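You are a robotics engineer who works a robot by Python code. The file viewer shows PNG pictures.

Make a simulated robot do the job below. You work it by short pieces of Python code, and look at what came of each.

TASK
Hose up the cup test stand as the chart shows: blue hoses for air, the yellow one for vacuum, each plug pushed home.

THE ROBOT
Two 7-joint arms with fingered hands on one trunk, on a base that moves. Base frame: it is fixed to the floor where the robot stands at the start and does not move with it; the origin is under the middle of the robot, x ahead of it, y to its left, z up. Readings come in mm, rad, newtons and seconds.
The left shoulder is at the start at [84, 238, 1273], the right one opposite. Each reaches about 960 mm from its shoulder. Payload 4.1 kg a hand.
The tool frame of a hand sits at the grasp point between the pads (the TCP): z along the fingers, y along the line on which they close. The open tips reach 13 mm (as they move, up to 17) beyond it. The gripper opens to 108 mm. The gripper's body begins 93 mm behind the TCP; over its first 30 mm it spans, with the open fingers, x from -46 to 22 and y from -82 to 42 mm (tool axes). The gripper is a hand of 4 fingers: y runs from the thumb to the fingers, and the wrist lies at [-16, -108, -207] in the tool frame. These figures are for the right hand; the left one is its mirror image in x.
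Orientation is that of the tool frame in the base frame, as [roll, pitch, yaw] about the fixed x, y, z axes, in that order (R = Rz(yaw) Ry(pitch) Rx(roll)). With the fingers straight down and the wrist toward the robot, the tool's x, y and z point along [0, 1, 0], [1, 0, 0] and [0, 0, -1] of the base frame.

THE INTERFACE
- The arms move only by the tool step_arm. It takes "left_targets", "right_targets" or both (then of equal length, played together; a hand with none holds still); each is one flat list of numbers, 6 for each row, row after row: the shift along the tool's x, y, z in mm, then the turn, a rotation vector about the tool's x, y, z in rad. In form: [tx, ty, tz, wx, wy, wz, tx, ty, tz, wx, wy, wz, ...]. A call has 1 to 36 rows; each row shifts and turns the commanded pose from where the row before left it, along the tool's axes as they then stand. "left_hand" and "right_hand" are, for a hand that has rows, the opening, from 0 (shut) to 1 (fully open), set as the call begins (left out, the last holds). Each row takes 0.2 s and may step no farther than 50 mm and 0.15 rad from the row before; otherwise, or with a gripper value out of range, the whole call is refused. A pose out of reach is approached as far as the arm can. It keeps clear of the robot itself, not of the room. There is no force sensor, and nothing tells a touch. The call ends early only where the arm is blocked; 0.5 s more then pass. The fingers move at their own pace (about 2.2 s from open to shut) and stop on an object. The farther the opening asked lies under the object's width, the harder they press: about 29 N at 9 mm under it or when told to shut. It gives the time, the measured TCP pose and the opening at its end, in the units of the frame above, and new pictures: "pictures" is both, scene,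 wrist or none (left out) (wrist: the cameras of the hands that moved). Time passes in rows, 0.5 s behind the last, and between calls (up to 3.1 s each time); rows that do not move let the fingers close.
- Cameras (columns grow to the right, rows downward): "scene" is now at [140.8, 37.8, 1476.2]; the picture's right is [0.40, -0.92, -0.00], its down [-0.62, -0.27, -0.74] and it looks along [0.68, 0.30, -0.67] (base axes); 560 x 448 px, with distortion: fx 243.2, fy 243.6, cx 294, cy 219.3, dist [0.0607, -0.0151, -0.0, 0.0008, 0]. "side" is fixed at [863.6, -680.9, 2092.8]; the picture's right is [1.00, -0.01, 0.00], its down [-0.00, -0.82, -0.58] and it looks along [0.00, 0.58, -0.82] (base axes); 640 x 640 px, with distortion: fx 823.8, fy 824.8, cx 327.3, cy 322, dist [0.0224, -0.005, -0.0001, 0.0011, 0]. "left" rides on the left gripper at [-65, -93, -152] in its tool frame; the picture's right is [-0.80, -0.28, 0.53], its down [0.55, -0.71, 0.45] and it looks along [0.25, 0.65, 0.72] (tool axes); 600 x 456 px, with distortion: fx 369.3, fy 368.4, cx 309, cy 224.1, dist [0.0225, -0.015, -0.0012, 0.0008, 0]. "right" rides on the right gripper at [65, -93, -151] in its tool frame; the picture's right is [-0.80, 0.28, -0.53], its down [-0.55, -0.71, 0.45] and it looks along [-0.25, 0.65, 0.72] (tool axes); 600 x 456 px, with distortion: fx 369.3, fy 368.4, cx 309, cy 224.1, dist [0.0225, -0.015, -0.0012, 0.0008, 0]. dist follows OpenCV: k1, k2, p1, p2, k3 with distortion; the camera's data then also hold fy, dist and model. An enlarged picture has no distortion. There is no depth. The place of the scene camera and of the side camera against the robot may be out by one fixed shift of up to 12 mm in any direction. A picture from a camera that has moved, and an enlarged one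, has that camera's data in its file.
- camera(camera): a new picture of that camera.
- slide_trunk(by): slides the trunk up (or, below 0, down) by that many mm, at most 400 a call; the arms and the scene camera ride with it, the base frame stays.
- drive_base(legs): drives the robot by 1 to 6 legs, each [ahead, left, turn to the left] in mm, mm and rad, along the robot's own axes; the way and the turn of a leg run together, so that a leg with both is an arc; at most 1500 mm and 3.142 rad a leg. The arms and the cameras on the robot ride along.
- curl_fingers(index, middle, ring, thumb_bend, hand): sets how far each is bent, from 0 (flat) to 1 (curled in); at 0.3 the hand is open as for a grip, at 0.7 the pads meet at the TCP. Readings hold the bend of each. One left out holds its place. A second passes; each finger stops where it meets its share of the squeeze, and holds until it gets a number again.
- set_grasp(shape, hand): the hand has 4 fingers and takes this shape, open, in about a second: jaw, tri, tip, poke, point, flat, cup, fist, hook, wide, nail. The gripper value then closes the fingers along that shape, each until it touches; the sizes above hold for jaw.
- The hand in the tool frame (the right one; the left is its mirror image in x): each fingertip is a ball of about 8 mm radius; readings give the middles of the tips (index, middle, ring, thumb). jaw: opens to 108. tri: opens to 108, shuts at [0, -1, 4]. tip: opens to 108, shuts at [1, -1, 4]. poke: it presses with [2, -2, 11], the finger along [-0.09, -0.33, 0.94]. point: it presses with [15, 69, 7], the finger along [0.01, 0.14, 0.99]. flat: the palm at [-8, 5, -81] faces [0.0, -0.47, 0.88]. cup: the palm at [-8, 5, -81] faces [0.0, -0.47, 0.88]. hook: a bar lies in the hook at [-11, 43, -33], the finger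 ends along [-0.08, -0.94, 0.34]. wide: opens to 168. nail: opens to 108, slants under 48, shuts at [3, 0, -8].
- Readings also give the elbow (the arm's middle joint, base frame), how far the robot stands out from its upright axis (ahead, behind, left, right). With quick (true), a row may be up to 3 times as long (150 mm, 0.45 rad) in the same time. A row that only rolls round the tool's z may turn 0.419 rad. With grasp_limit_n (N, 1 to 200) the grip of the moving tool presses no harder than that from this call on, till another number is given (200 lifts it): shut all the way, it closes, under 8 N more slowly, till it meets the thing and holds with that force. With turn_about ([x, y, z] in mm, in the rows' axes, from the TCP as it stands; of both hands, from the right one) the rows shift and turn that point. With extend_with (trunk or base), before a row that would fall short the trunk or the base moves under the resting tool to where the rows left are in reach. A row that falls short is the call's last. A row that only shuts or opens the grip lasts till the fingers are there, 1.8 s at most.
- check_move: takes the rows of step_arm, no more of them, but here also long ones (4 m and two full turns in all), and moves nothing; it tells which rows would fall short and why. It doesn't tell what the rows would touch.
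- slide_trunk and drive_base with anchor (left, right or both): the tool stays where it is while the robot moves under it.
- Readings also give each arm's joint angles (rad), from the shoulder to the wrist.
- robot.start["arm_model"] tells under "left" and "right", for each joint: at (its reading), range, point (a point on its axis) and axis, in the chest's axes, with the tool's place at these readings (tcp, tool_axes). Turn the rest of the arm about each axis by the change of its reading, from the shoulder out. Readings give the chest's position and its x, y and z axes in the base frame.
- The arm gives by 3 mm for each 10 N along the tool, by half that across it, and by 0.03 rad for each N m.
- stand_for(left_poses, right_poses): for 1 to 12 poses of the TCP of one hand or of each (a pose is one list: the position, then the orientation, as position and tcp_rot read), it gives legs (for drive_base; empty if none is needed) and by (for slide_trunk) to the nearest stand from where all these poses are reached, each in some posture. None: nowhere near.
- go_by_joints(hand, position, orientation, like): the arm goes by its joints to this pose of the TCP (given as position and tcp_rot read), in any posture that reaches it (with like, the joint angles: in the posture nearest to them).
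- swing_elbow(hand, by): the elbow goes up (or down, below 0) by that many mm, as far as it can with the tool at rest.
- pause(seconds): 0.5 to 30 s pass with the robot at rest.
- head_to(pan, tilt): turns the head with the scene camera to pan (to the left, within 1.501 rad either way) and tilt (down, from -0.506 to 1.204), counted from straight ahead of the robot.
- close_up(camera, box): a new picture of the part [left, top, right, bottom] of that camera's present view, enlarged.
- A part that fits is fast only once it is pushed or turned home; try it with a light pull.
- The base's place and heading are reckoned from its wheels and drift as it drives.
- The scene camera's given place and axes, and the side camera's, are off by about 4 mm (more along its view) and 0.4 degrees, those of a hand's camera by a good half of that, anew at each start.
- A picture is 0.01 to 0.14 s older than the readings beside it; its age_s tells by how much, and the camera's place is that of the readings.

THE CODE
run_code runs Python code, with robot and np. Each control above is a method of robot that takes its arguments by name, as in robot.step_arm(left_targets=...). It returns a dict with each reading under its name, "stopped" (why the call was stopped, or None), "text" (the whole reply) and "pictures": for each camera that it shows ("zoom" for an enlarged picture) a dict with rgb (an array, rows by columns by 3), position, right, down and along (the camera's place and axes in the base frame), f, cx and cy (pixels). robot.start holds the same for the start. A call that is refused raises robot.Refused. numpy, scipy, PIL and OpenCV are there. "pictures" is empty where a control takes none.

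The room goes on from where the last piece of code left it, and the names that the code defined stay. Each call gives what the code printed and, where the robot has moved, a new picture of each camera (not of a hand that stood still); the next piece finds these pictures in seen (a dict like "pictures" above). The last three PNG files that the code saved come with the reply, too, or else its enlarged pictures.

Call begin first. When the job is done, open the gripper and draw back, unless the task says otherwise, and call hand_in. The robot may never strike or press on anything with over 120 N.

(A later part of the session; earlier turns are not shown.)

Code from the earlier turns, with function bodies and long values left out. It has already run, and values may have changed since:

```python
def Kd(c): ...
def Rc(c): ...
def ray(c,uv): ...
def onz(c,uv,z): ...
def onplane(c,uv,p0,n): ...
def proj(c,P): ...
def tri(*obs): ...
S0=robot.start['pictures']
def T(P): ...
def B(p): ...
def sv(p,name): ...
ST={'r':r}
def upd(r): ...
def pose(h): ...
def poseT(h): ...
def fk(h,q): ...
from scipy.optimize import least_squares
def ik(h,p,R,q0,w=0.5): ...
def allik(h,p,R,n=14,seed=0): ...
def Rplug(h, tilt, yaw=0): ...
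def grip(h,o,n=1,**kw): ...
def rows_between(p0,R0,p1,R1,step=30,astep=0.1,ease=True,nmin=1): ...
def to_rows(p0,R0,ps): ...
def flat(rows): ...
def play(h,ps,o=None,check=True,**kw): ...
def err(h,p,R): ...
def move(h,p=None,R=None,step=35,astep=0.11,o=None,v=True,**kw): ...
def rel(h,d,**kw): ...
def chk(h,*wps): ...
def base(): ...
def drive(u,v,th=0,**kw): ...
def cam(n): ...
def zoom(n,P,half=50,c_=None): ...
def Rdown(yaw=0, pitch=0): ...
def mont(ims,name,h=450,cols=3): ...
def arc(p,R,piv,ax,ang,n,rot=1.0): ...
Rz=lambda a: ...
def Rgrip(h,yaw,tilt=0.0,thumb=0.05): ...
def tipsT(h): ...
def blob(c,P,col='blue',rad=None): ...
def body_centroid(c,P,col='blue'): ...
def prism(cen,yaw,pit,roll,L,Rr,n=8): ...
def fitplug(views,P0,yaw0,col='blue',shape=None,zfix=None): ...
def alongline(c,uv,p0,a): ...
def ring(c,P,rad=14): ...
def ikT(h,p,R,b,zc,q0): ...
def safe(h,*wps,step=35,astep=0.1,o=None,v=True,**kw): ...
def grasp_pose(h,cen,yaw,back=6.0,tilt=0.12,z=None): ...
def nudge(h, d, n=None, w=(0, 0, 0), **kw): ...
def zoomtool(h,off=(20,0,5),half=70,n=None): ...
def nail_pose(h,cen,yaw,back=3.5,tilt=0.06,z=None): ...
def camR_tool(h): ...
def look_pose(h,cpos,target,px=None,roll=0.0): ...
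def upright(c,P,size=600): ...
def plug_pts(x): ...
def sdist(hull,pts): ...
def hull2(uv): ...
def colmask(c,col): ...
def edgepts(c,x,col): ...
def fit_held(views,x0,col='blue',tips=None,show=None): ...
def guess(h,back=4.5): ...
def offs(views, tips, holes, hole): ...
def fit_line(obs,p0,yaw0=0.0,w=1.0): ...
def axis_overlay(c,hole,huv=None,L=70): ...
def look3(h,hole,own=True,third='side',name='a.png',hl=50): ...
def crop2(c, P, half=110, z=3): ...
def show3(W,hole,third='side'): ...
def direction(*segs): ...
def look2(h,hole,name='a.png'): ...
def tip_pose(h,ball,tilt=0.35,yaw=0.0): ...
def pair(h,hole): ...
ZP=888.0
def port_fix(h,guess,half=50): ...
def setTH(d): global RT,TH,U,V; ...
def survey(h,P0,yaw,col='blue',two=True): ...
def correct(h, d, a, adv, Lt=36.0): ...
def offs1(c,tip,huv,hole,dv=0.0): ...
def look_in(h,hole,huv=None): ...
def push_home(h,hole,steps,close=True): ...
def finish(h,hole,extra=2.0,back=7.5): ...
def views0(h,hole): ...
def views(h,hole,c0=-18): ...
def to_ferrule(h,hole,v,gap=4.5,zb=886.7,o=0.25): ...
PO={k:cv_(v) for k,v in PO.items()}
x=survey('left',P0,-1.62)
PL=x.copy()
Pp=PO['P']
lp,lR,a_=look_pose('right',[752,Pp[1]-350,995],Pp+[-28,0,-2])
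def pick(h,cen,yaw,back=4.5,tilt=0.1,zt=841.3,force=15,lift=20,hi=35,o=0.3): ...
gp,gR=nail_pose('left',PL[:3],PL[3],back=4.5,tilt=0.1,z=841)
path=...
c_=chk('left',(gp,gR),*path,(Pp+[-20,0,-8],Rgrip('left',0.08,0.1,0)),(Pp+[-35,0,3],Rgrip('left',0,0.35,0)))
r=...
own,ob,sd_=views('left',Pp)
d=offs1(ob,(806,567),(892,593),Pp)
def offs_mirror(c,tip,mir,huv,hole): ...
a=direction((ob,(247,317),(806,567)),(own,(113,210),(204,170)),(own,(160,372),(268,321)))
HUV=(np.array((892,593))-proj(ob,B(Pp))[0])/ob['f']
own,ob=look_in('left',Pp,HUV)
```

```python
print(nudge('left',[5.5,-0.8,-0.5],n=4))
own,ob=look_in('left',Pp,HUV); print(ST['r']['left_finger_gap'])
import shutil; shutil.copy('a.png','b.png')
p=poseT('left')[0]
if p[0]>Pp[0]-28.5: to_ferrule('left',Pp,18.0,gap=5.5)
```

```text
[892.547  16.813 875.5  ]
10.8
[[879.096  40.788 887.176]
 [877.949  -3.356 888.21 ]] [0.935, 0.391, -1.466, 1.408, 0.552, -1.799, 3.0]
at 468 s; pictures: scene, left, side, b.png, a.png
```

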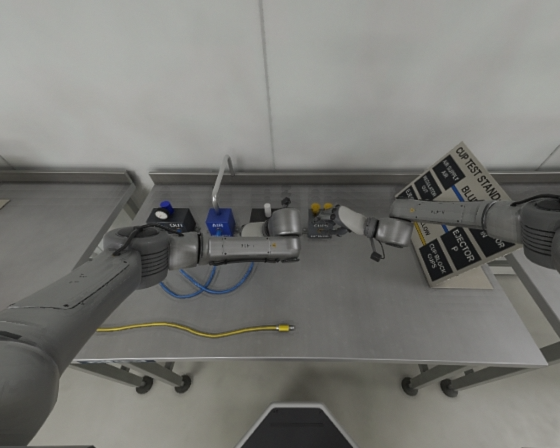

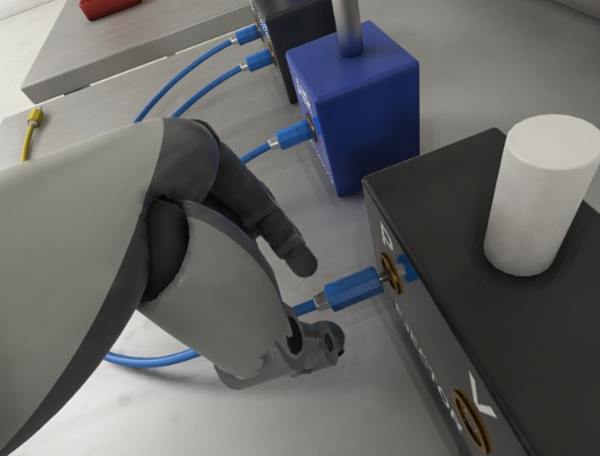

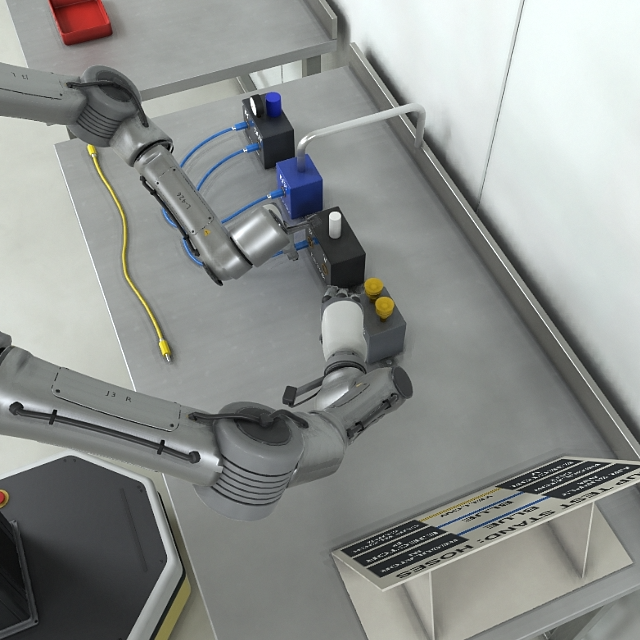

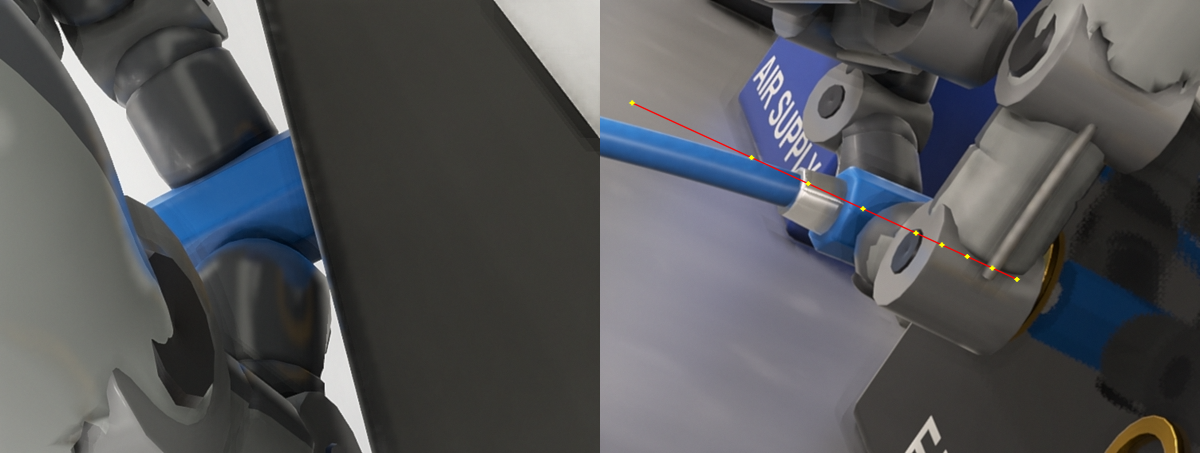

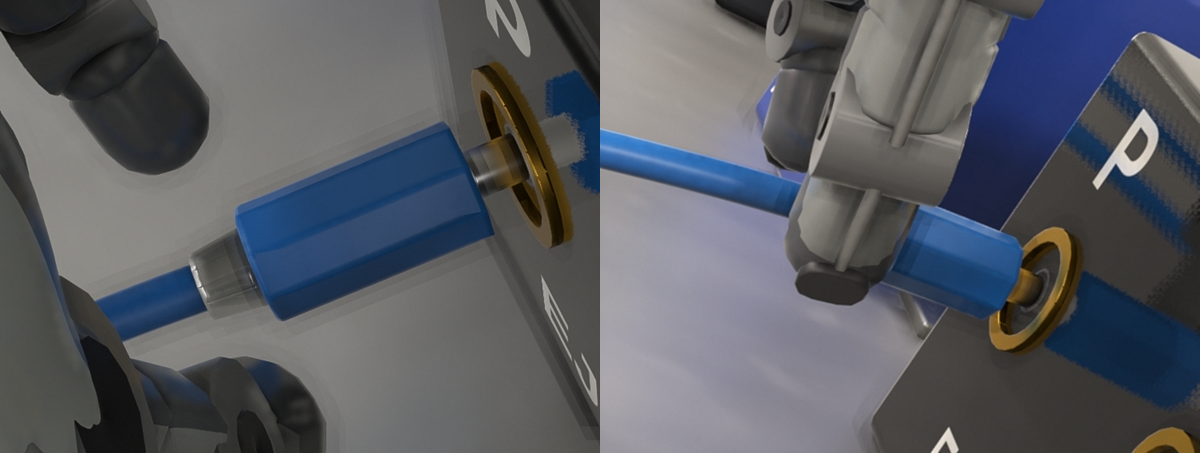

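```python
nudge('left',[0,-0.7,-0.8],n=1)
push_home('left',Pp,[6,5.5]); print(ST['r']['left_joint angles'])
```

```text
2.6 [ -0.8   7.9   4.9  -1.1 -10.6   3.3] [877.625  18.534 891.5  ]
6 [879.007  18.676 891.3  ] 3.4 [ -1.    7.4   4.2  -1.1 -10.6   3.3]
5.5 [887.821  17.53  895.3  ] 3.5 [ -1.    7.4   4.2  -1.  -10.2   3.1]
[0.949, 0.375, -1.459, 1.365, 0.559, -1.784, 2.976]
at 473 s; pictures: scene, left, side, a.png
```

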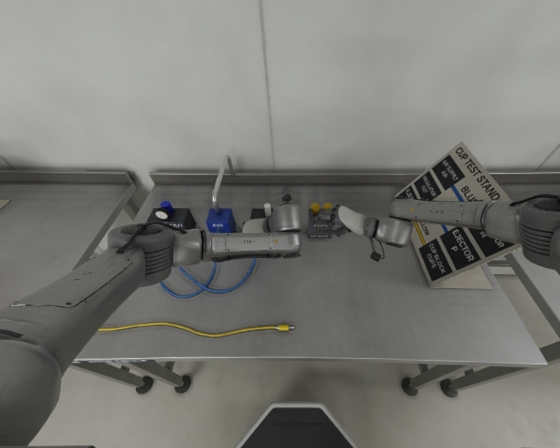

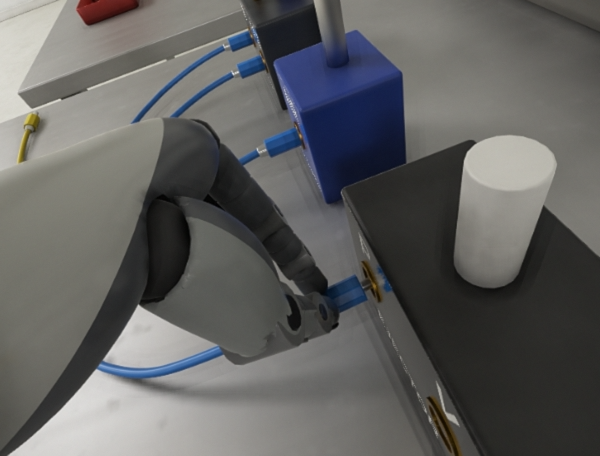

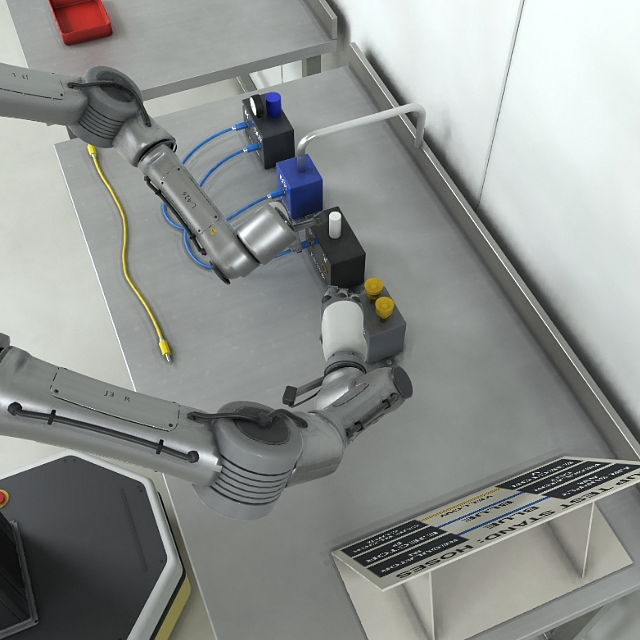

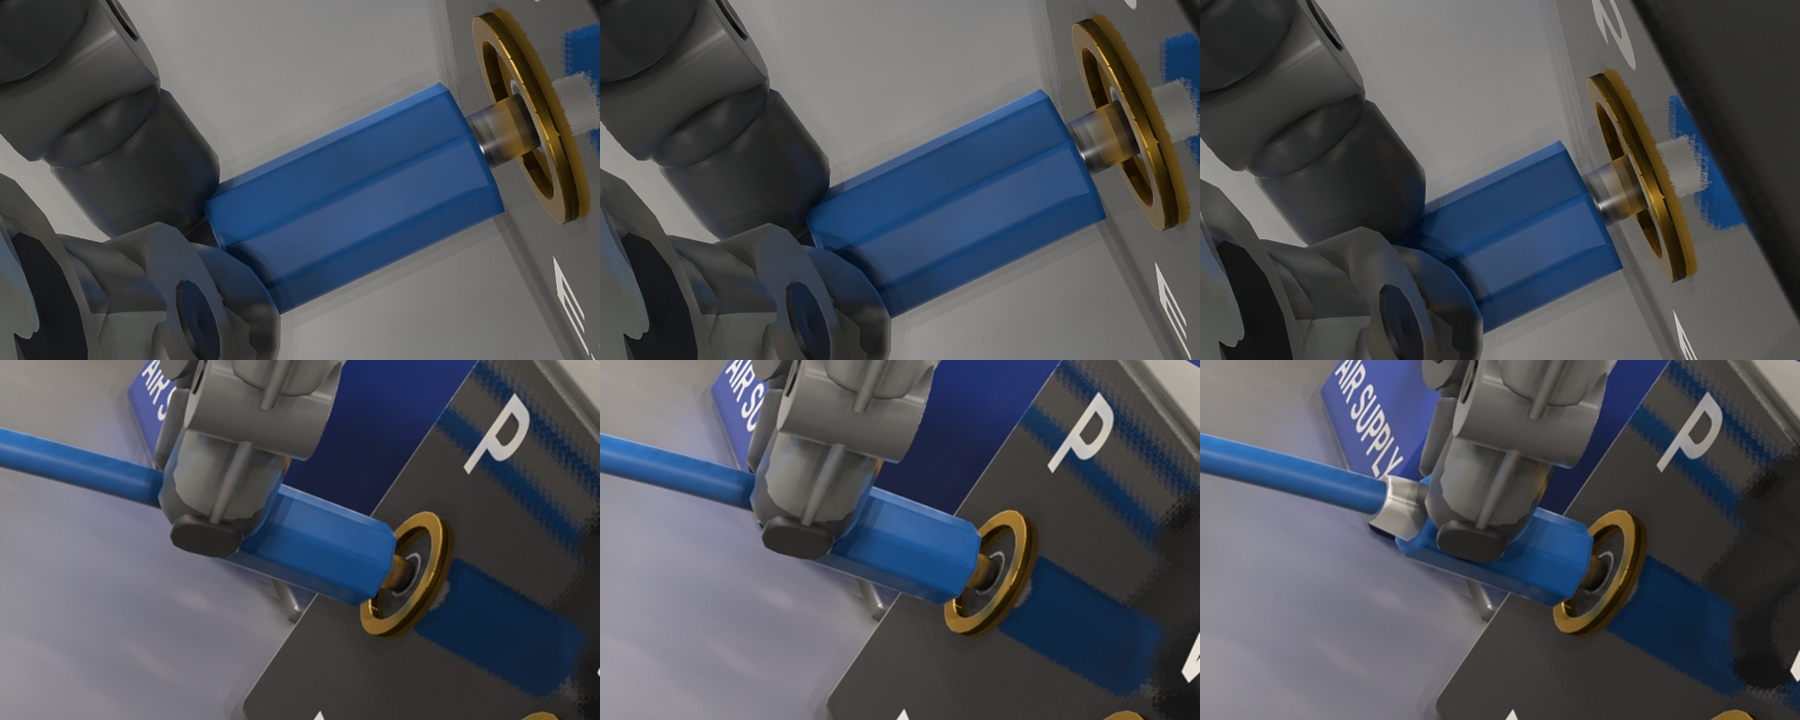

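```python
r=grip('left',0.27)
print(nudge('left',[-30,0,25],n=5))
own=zoom('left',Pp+[-22,0,0],half=62); ob=zoom('right',Pp+[-22,0,0],half=50)
sv(np.hstack([axis_overlay(own,Pp,ring(own,Pp)[0]),axis_overlay(ob,Pp,proj(ob,B(Pp))[0]+HUV*ob['f'])]),'a.png')
```

```text
[859.541  19.824 916.4  ]
at 476 s; pictures: scene, left, side, a.png
```

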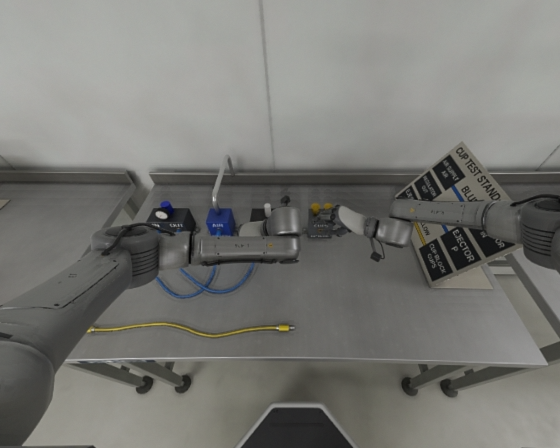

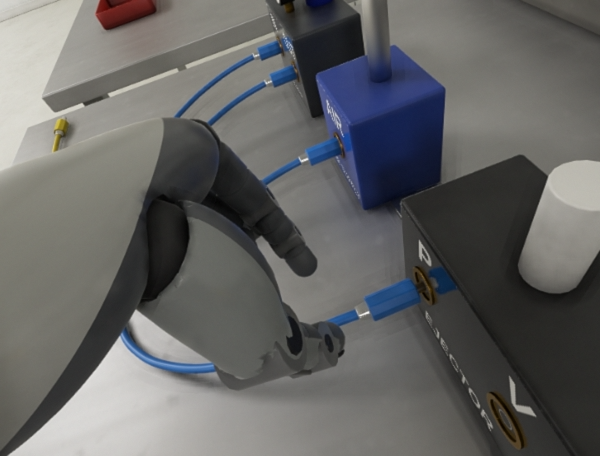

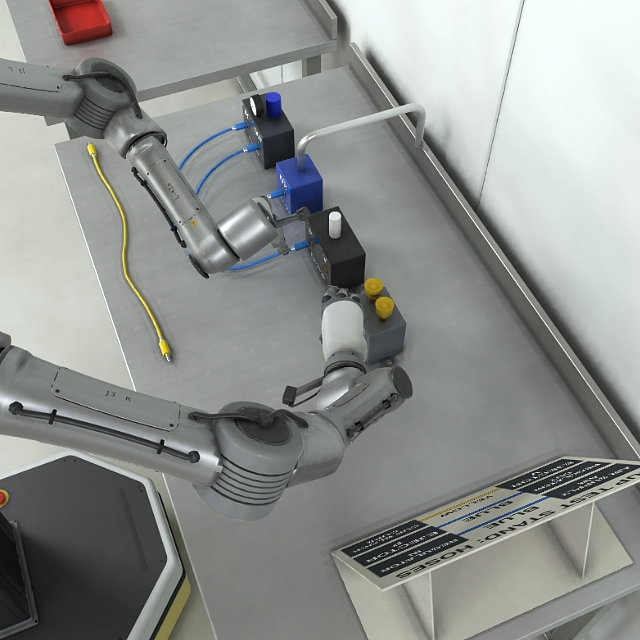

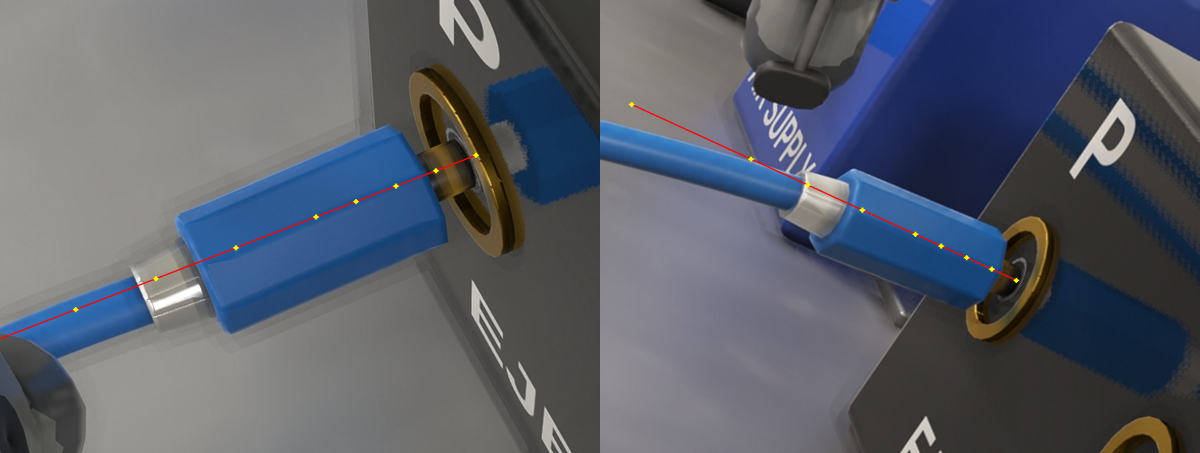

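```python
d=offs([own,ob],[(141,296),(195,197)],[(466,160),(416,279)],Pp)
tp_,tR=tip_pose('left',[Pp[0]+d[0]+0.5,18.0+d[1],886.5+d[2]-0.7],tilt=0.25)
r=safe('left',(tp_+[-4,0,14],tR),step=10,astep=0.05,v=False)
r=safe('left',(tp_+[0,0,5],tR),step=6,v=False)
e,_=err('left',tp_+[0,0,5],tR); nudge('left',np.array([0,0,-5])+0.6*e,n=2)
print(tipsT('left')[[0,3]],ST['r']['left_joint angles'])
i0=pair('left',Pp)
r=grip('left',0.0,grasp_limit_n=16); r=upd(robot.pause(seconds=0.5)); print(r['left_finger_gap'],tipsT('left')[[0,3]])
i1=pair('left',Pp)
print(nudge('left',[0.5,-d[1],-d[2]],n=2))
i2=pair('left',Pp); sv(np.hstack([i0,i1,i2]),'a.png')
```

```text
tip-hole [-40.68   0.02  -2.79] res [ 0.31  0.01 -0.21 -0.19]
[[878.765  42.362 883.18 ]
 [877.3    -4.255 883.135]] [0.946, 0.368, -1.429, 1.349, 0.625, -1.799, 2.904]
0.0 [[880.872  25.199 881.153]
 [878.99    6.759 882.586]]
[877.682  19.387 888.6  ]
at 483 s; pictures: scene, left, side, a.png
```

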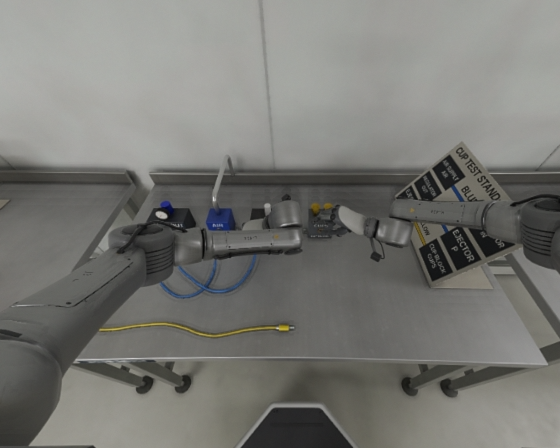

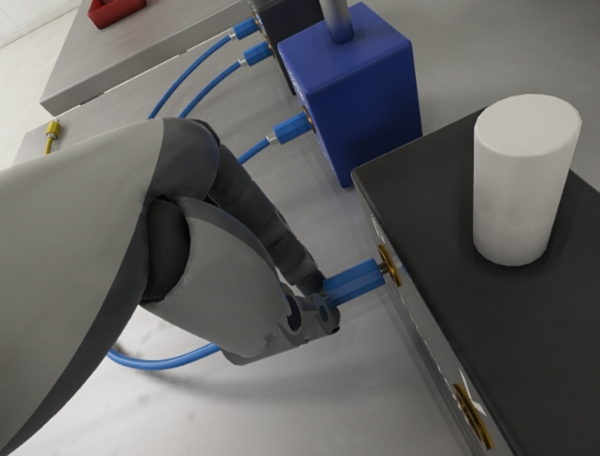

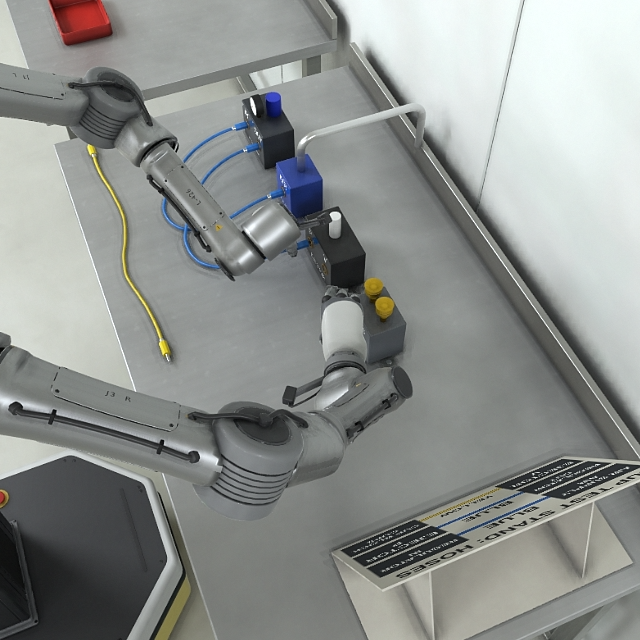

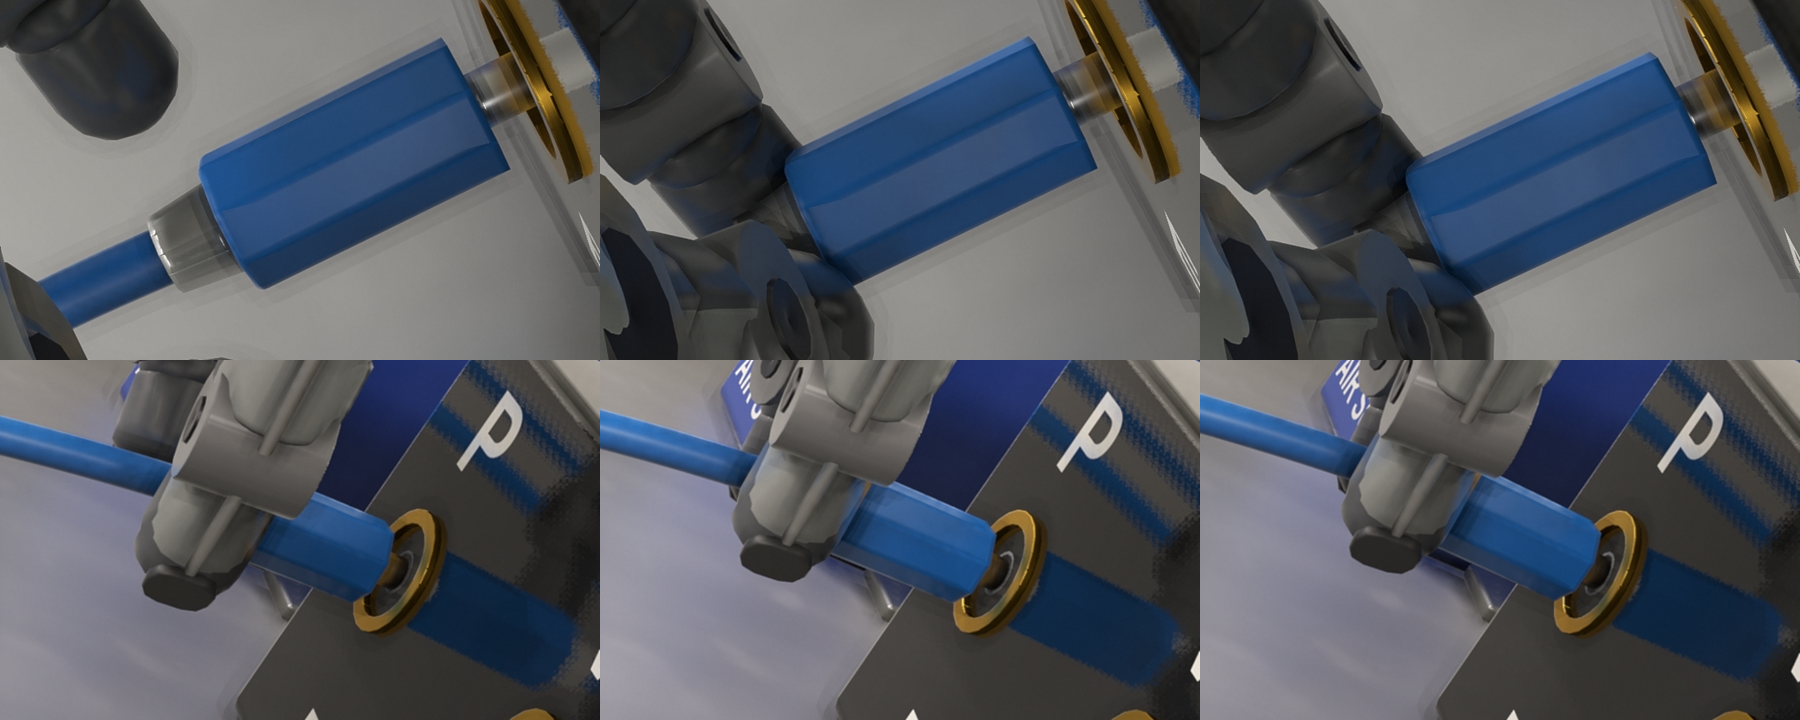

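```python
push_home('left',Pp,[5,4.5],close=False)
```

```text
0.0 [ -1.4   7.2   5.1   0.3 -12.4   2.7] [877.674  19.61  888.5  ]
5 [879.594  19.727 887.7  ] 0.0 [ -1.4   7.2   5.1   0.3 -12.4   2.7]
4.5 [884.162  19.63  889.   ] 0.0 [ -1.4   7.2   5.1   0.3 -12.4   2.7]
at 486 s; pictures: scene, left, side, a.png
```

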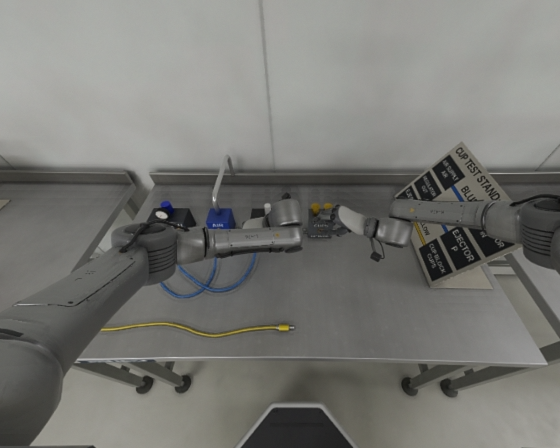

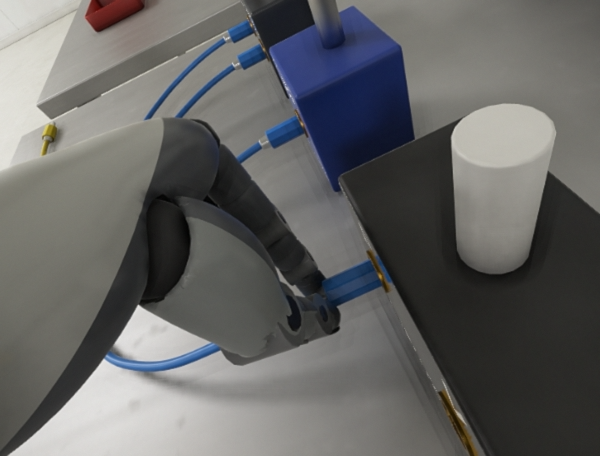

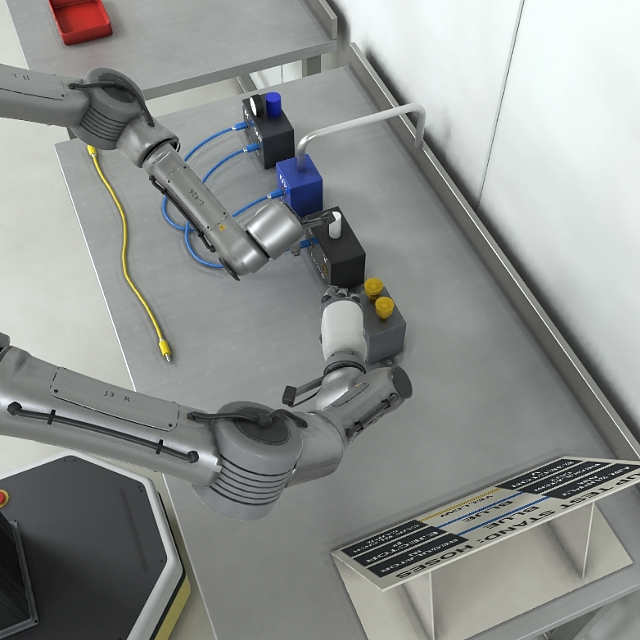

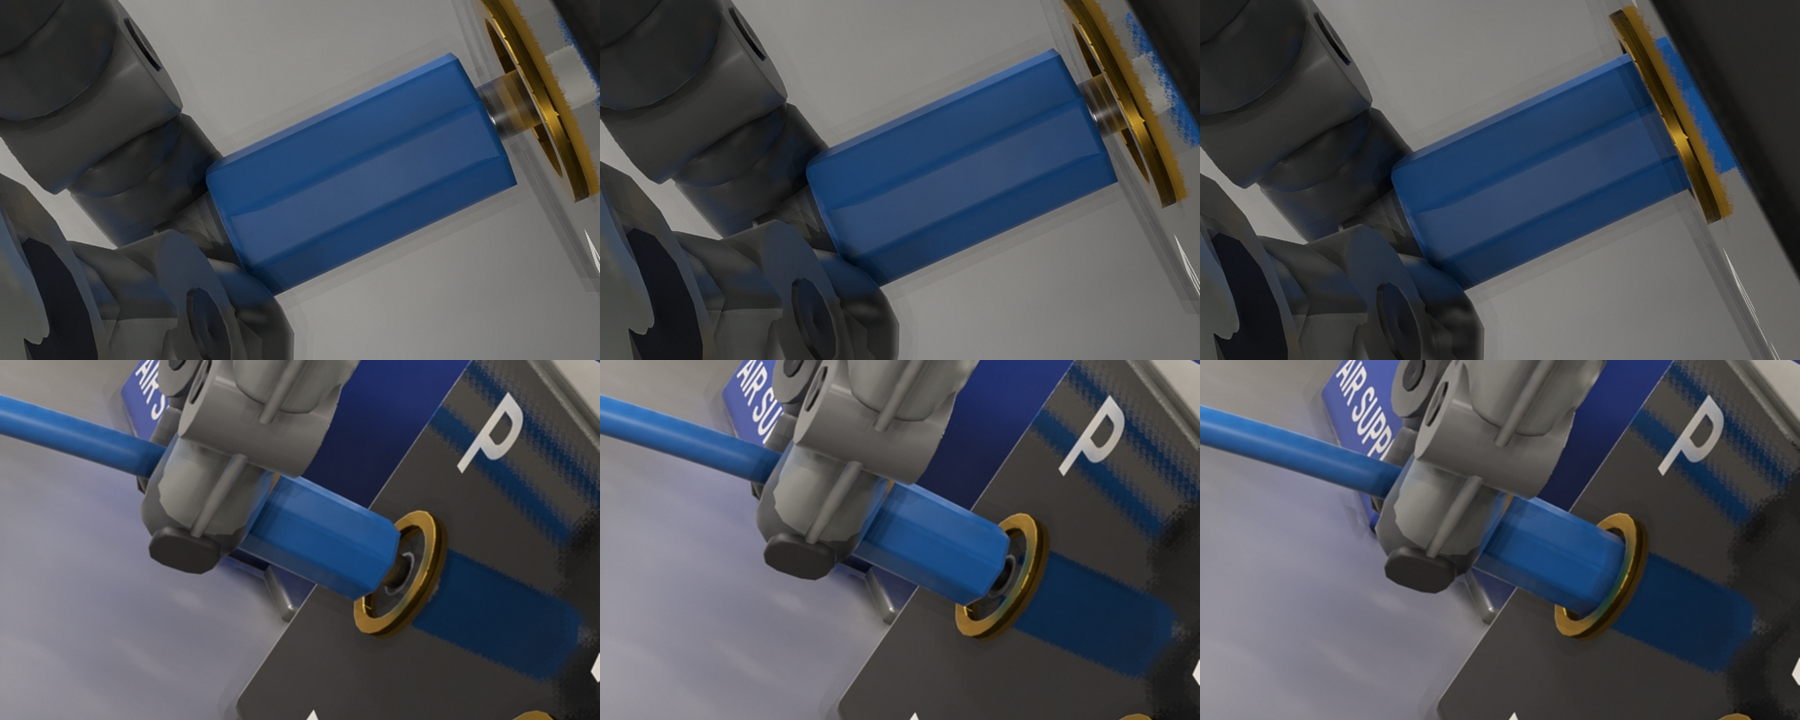

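```python
finish('left',Pp,extra=2,back=7.5)
r=safe('right',([820,-240,1060],Rdown(0.8,0.5)),([660,-330,1180],Rdown(0,0.1)))
r=safe('left',([810,30,1040],Rgrip('left',-0.4,0.2,0)),([720,130,1130],Rdown(-0.2,0.1)))
r=upd(robot.set_grasp(shape='nail',hand='left')); r=grip('left',0.3)
print(T(r['right_elbow']))
cs=cam('scene')
for uv,z in [((432,288),843),((393,197),843),((492,289),843),((540,238),1100),((462,142),1100)]: print(T(onz(cs,uv,z)))
```

```text
[884.783  19.788 888.9  ]
[882.631  19.886 887.9  ]
NOT MOVED: right hand would fall short: row 16, 17, 18 (row 16: joint 4 at its end (1 is at the shoulder); short by 7.0 mm and 0.017 rad; the last pose is in reach with the trunk moved by -50.0 mm; with extend_with the robot looks for a place from which the rows are in reach)
right fingertips at the last pose, as now bent (base frame): [[758.0, -17.0, 1180.0], [732.0, -39.0, 1232.0], [736.0, -57.0, 1241.0], [715.0, -39.0, 1176.0]]
left at [ 721.4  129.  1130.3] err [-1.4  1.  -0.3] [-0.002 -0.001  0.001] q [ 1.4   1.5  -1.97  2.52  0.22 -0.91  1.71] elb [ 464.  451. 1471.] gap 33.2
[ 616.342 -552.534 1264.2  ]
[ 722.811 -562.329  843.   ]
[1141.007 -547.692  843.   ]
[ 724.675 -744.914  843.   ]
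[ 731.922 -706.199 1100.   ]
[1149.724 -706.508 1100.   ]
at 500 s; pictures: scene, left, side, a.png
```

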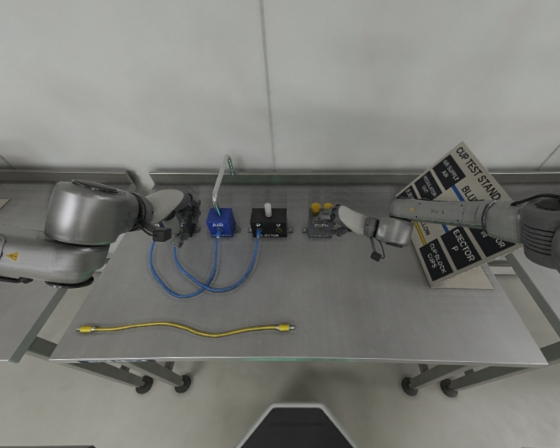

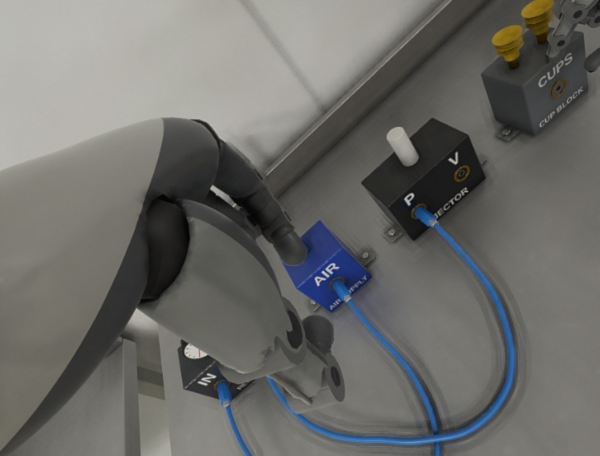

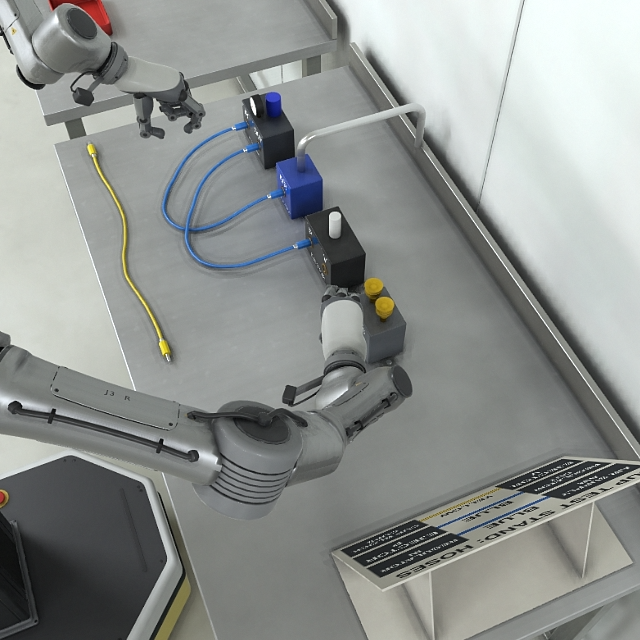

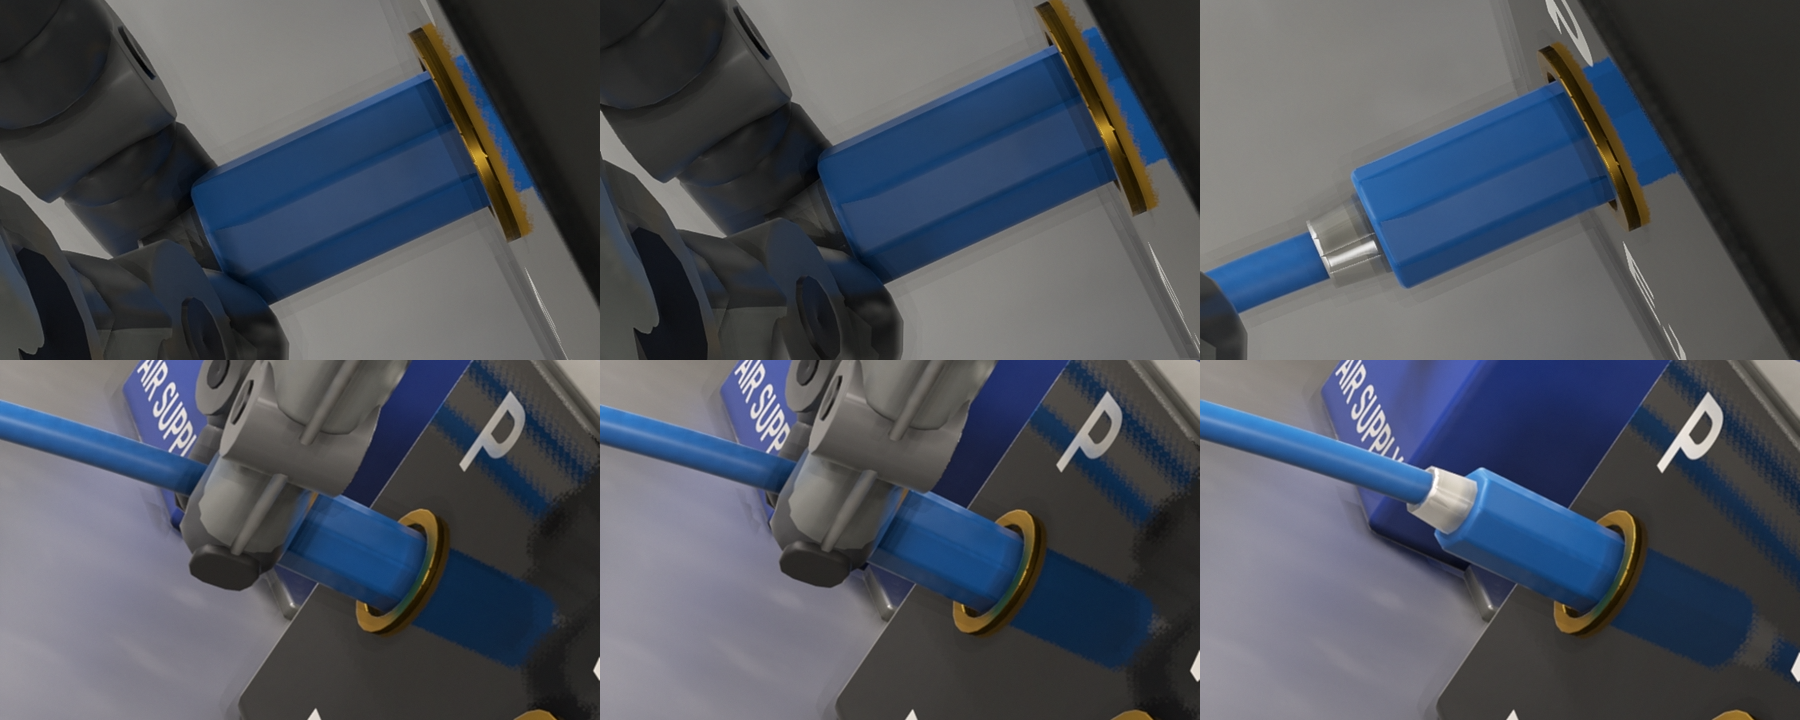

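```python
r=safe('right',([820,-240,1060],Rdown(0.8,0.5)),([760,-270,1190],Rdown(0.3,0.1)))
if r:
    r=drive(215,-350,0)
    r=upd(robot.head_to(pan=0.2,tilt=0.85))
    print(poseT('left')[0],poseT('right')[0])
    for n in PO: print(n,proj(cam('left'),B(PO[n])))
```

```text
right at [ 762.3 -270.8 1191.1] err [-2.3  0.8 -1.1] [ 0.005  0.001 -0.002] q [ 1.02  1.1  -0.79  2.21 -2.19  1.36 -2.17] elb [ 569. -647. 1351.] gap 31.8
base [ 216.155 -346.408    0.006] out [588.0, 289.0, 654.0, 599.0]
[ 719.54   -95.307 1131.   ] [ 758.782 -495.177 1190.7  ]
P [[291.851 321.205]]
V [[330.602 286.599]]
CUPS [[417.311 209.776]]
at 508 s; pictures: scene, right, left, side
```

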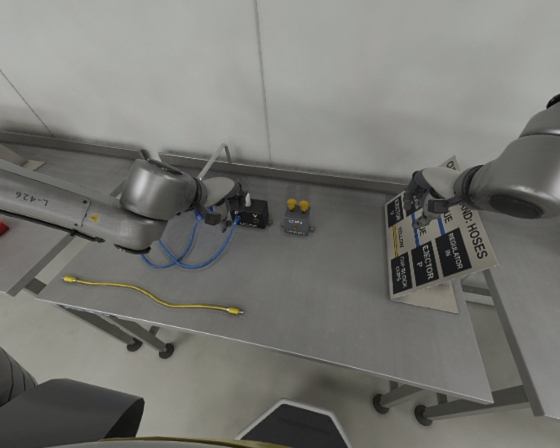

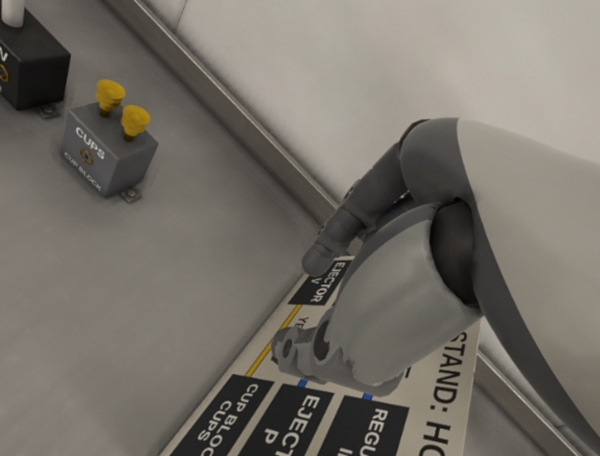

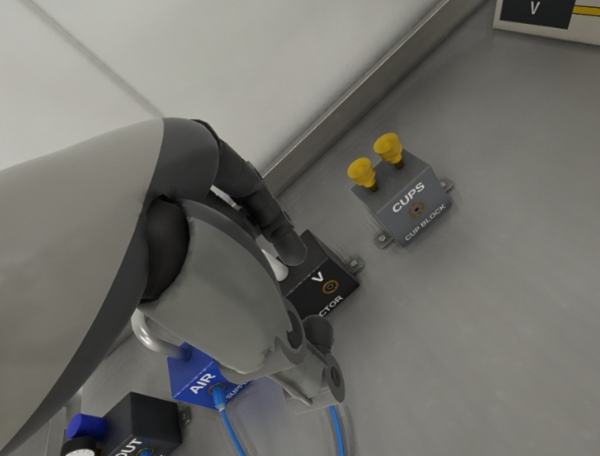

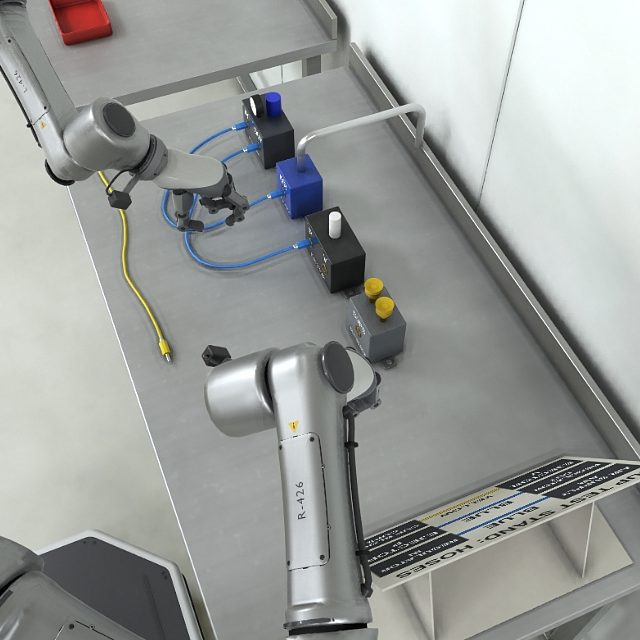

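```python
PO={}
for n,uv in {'V':(330,287),'CUPS':(416,210)}.items(): PO[n]=port_fix('left',T(onz(seen['left'],uv,ZP)))[0]
print(PO); dd=PO['V']-PO['CUPS']; dth=np.arctan2(-dd[0],dd[1]); print(dth)
cv_=setTH(dth); PO={k:cv_(v) for k,v in PO.items()}; print(PO,base())
P0=T(onz(seen['scene'],(233,311),848))+[3,6,0]; print(P0)
r=safe('left',([690,-60,1040],Rgrip('left',-1.6,0.1,0)),([630,-60,980],Rgrip('left',-1.6,0.1,0)),o=0.3)
x=survey('left',P0,-1.58,col='yellow')
print(ST['r']['left_joint angles'],T(ST['r']['left_elbow']))
Cp=PO['CUPS']
for cp in ([660,-430,990],[690,-470,1000],[640,-400,1000]):
    lp,lR,a_=look_pose('right',cp,Cp+[-28,0,-2]); print(lp,a_,lp+lR@[-16,-108,-207])
```

```text
{'V': array([921.039, -53.412, 888.   ]), 'CUPS': array([ 921.163, -207.141,  888.   ])}
0.0008081485012616574
{'V': array([920.995, -54.157, 888.   ]), 'CUPS': array([ 920.995, -207.885,  888.   ])} [ 215.867 -346.359    0.007]
[593.851 -88.33  848.   ]
left at [629.7 -61.6 978.4] err [0.3 1.6 1.6] [-0.004  0.002 -0.001] q [ 0.92  1.42 -1.99  2.38 -0.26 -0.93  2.07] elb [ 445.  246. 1376.] gap 33.3
plug [594.897 -86.162 850.397  -1.584   0.021   0.451] 0.2
[0.808, 1.311, -1.995, 2.225, -0.377, -0.932, 2.178] [ 452.421  232.88  1326.2  ]
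[ 830.496 -360.065  948.586] [0.75  0.783] [ 678.503 -523.447 1019.108]
[ 847.606 -375.961  955.369] [0.9   0.764] [ 722.627 -559.191 1030.041]
[ 816.115 -350.43   953.081] [0.638 0.751] [ 648.698 -494.36  1030.7  ]
at 513 s; pictures: scene, left, side, a.png
```

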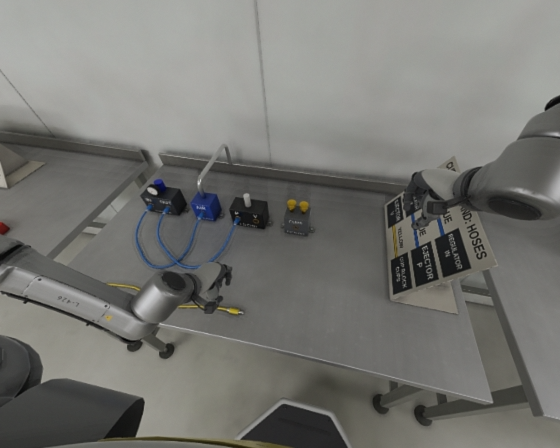

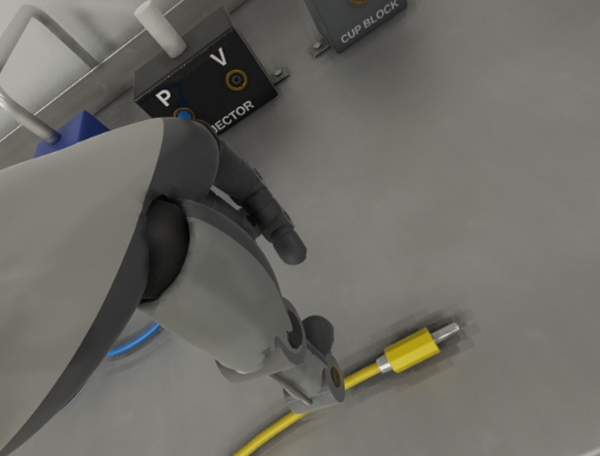

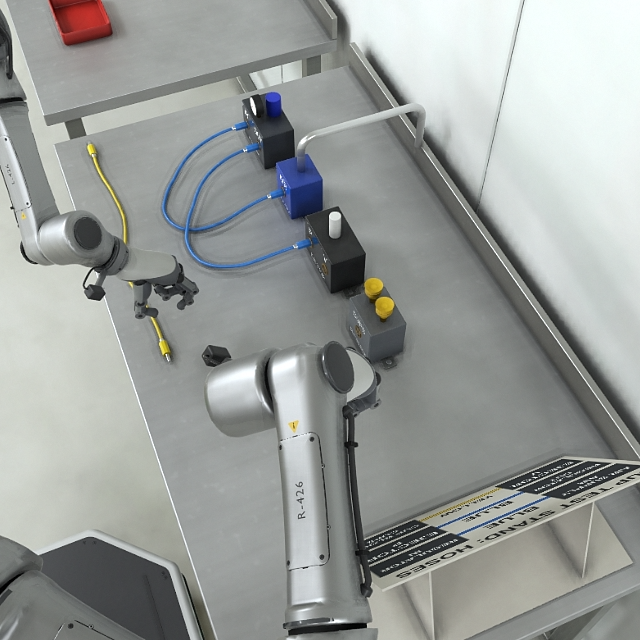

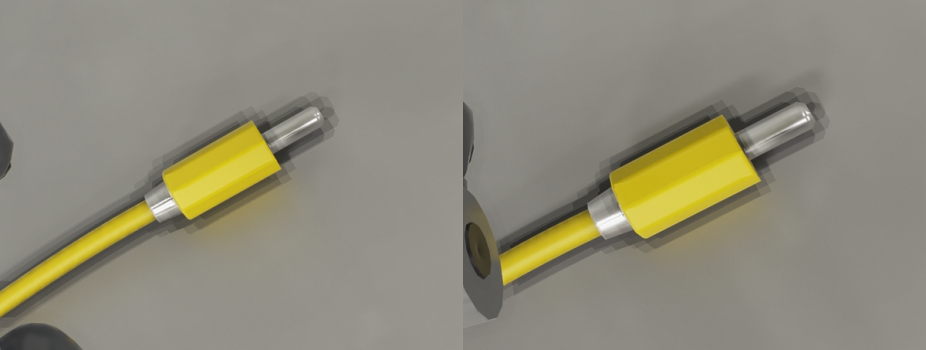

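```python
vv=zoom('left',x[:3],half=85); x2,e=fitplug([vv],x[:3],x[3],col='yellow',shape=(27.8,6.85),zfix=848.0); print(x2[:6],e)
PL=x2.copy()
lp,lR,a_=look_pose('right',[660,-430,990],Cp+[-28,0,-2])
r=safe('right',([770,-420,1080],Rdown(0.5,0.45)),(lp,lR),o=0.3)
gp,gR=nail_pose('left',PL[:3],PL[3],back=4.5,tilt=0.1,z=841)
path=[([680,-200,872],Rgrip('left',-0.8,0.1,0)),([790,-218,876],Rgrip('left',-0.15,0.1,0)),(Cp+[-58,0,-10.5],Rgrip('left',0.05,0.1,0))]
c_=chk('left',(gp,gR),*path,(Cp+[-20,0,-8],Rgrip('left',0.1,0.1,0)),(Cp+[-35,0,3],Rgrip('left',0,0.25,0)))
if r and c_['text'].startswith('every'):
    r=pick('left',PL[:3],PL[3],zt=840.7)
    sv(zoomtool('left',off=(10,0,-8)),'b.png')
    if 7<r['left_finger_gap']<15:
        r=safe('left',*path,step=20,astep=0.08)
        SP=T(onz(S0['side'],(358,331),890))
        own,ob,sd_=views('left',Cp,c0=-16)
```

```text
[595.055 -85.858 848.005  -1.571   0.001   0.048] 0.15808872359671838
right at [ 832.9 -358.4  947.6] err [-2.4 -1.6  1. ] [-0.001  0.001 -0.002] q [ 0.43  0.61 -0.8   1.59 -2.88  0.05 -2.67] elb [ 470. -774. 1106.] gap 31.8
every row is in reach
left fingertips at the last pose, as now bent (base frame): [[882.0, 200.0, 898.0], [875.0, 166.0, 937.0], [859.0, 154.0, 941.0], [901.0, 156.0, 898.0]]
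down [596.543 -79.198 839.9  ] target [596.059 -80.466 840.7  ]
gap 10.4 [ -2.3  12.8  -8.2  -1.7 -11.5  -9.5] [594.971 -77.823 840.7  ]
lifted gap 10.2 [ -2.3  12.8  -8.2  -1.7 -11.5  -9.5] [595.889 -79.669 858.4  ]
left at [ 863.2 -206.6  876.8] err [-0.2 -1.2  0.7] [-0.002 -0.001  0.007] q [ 0.88  0.3  -1.25  1.23  0.6  -1.88  2.73] elb [ 601.  -70. 1161.] gap 8.7
at 532 s; pictures: scene, right, left, side, b.png, a.png
```

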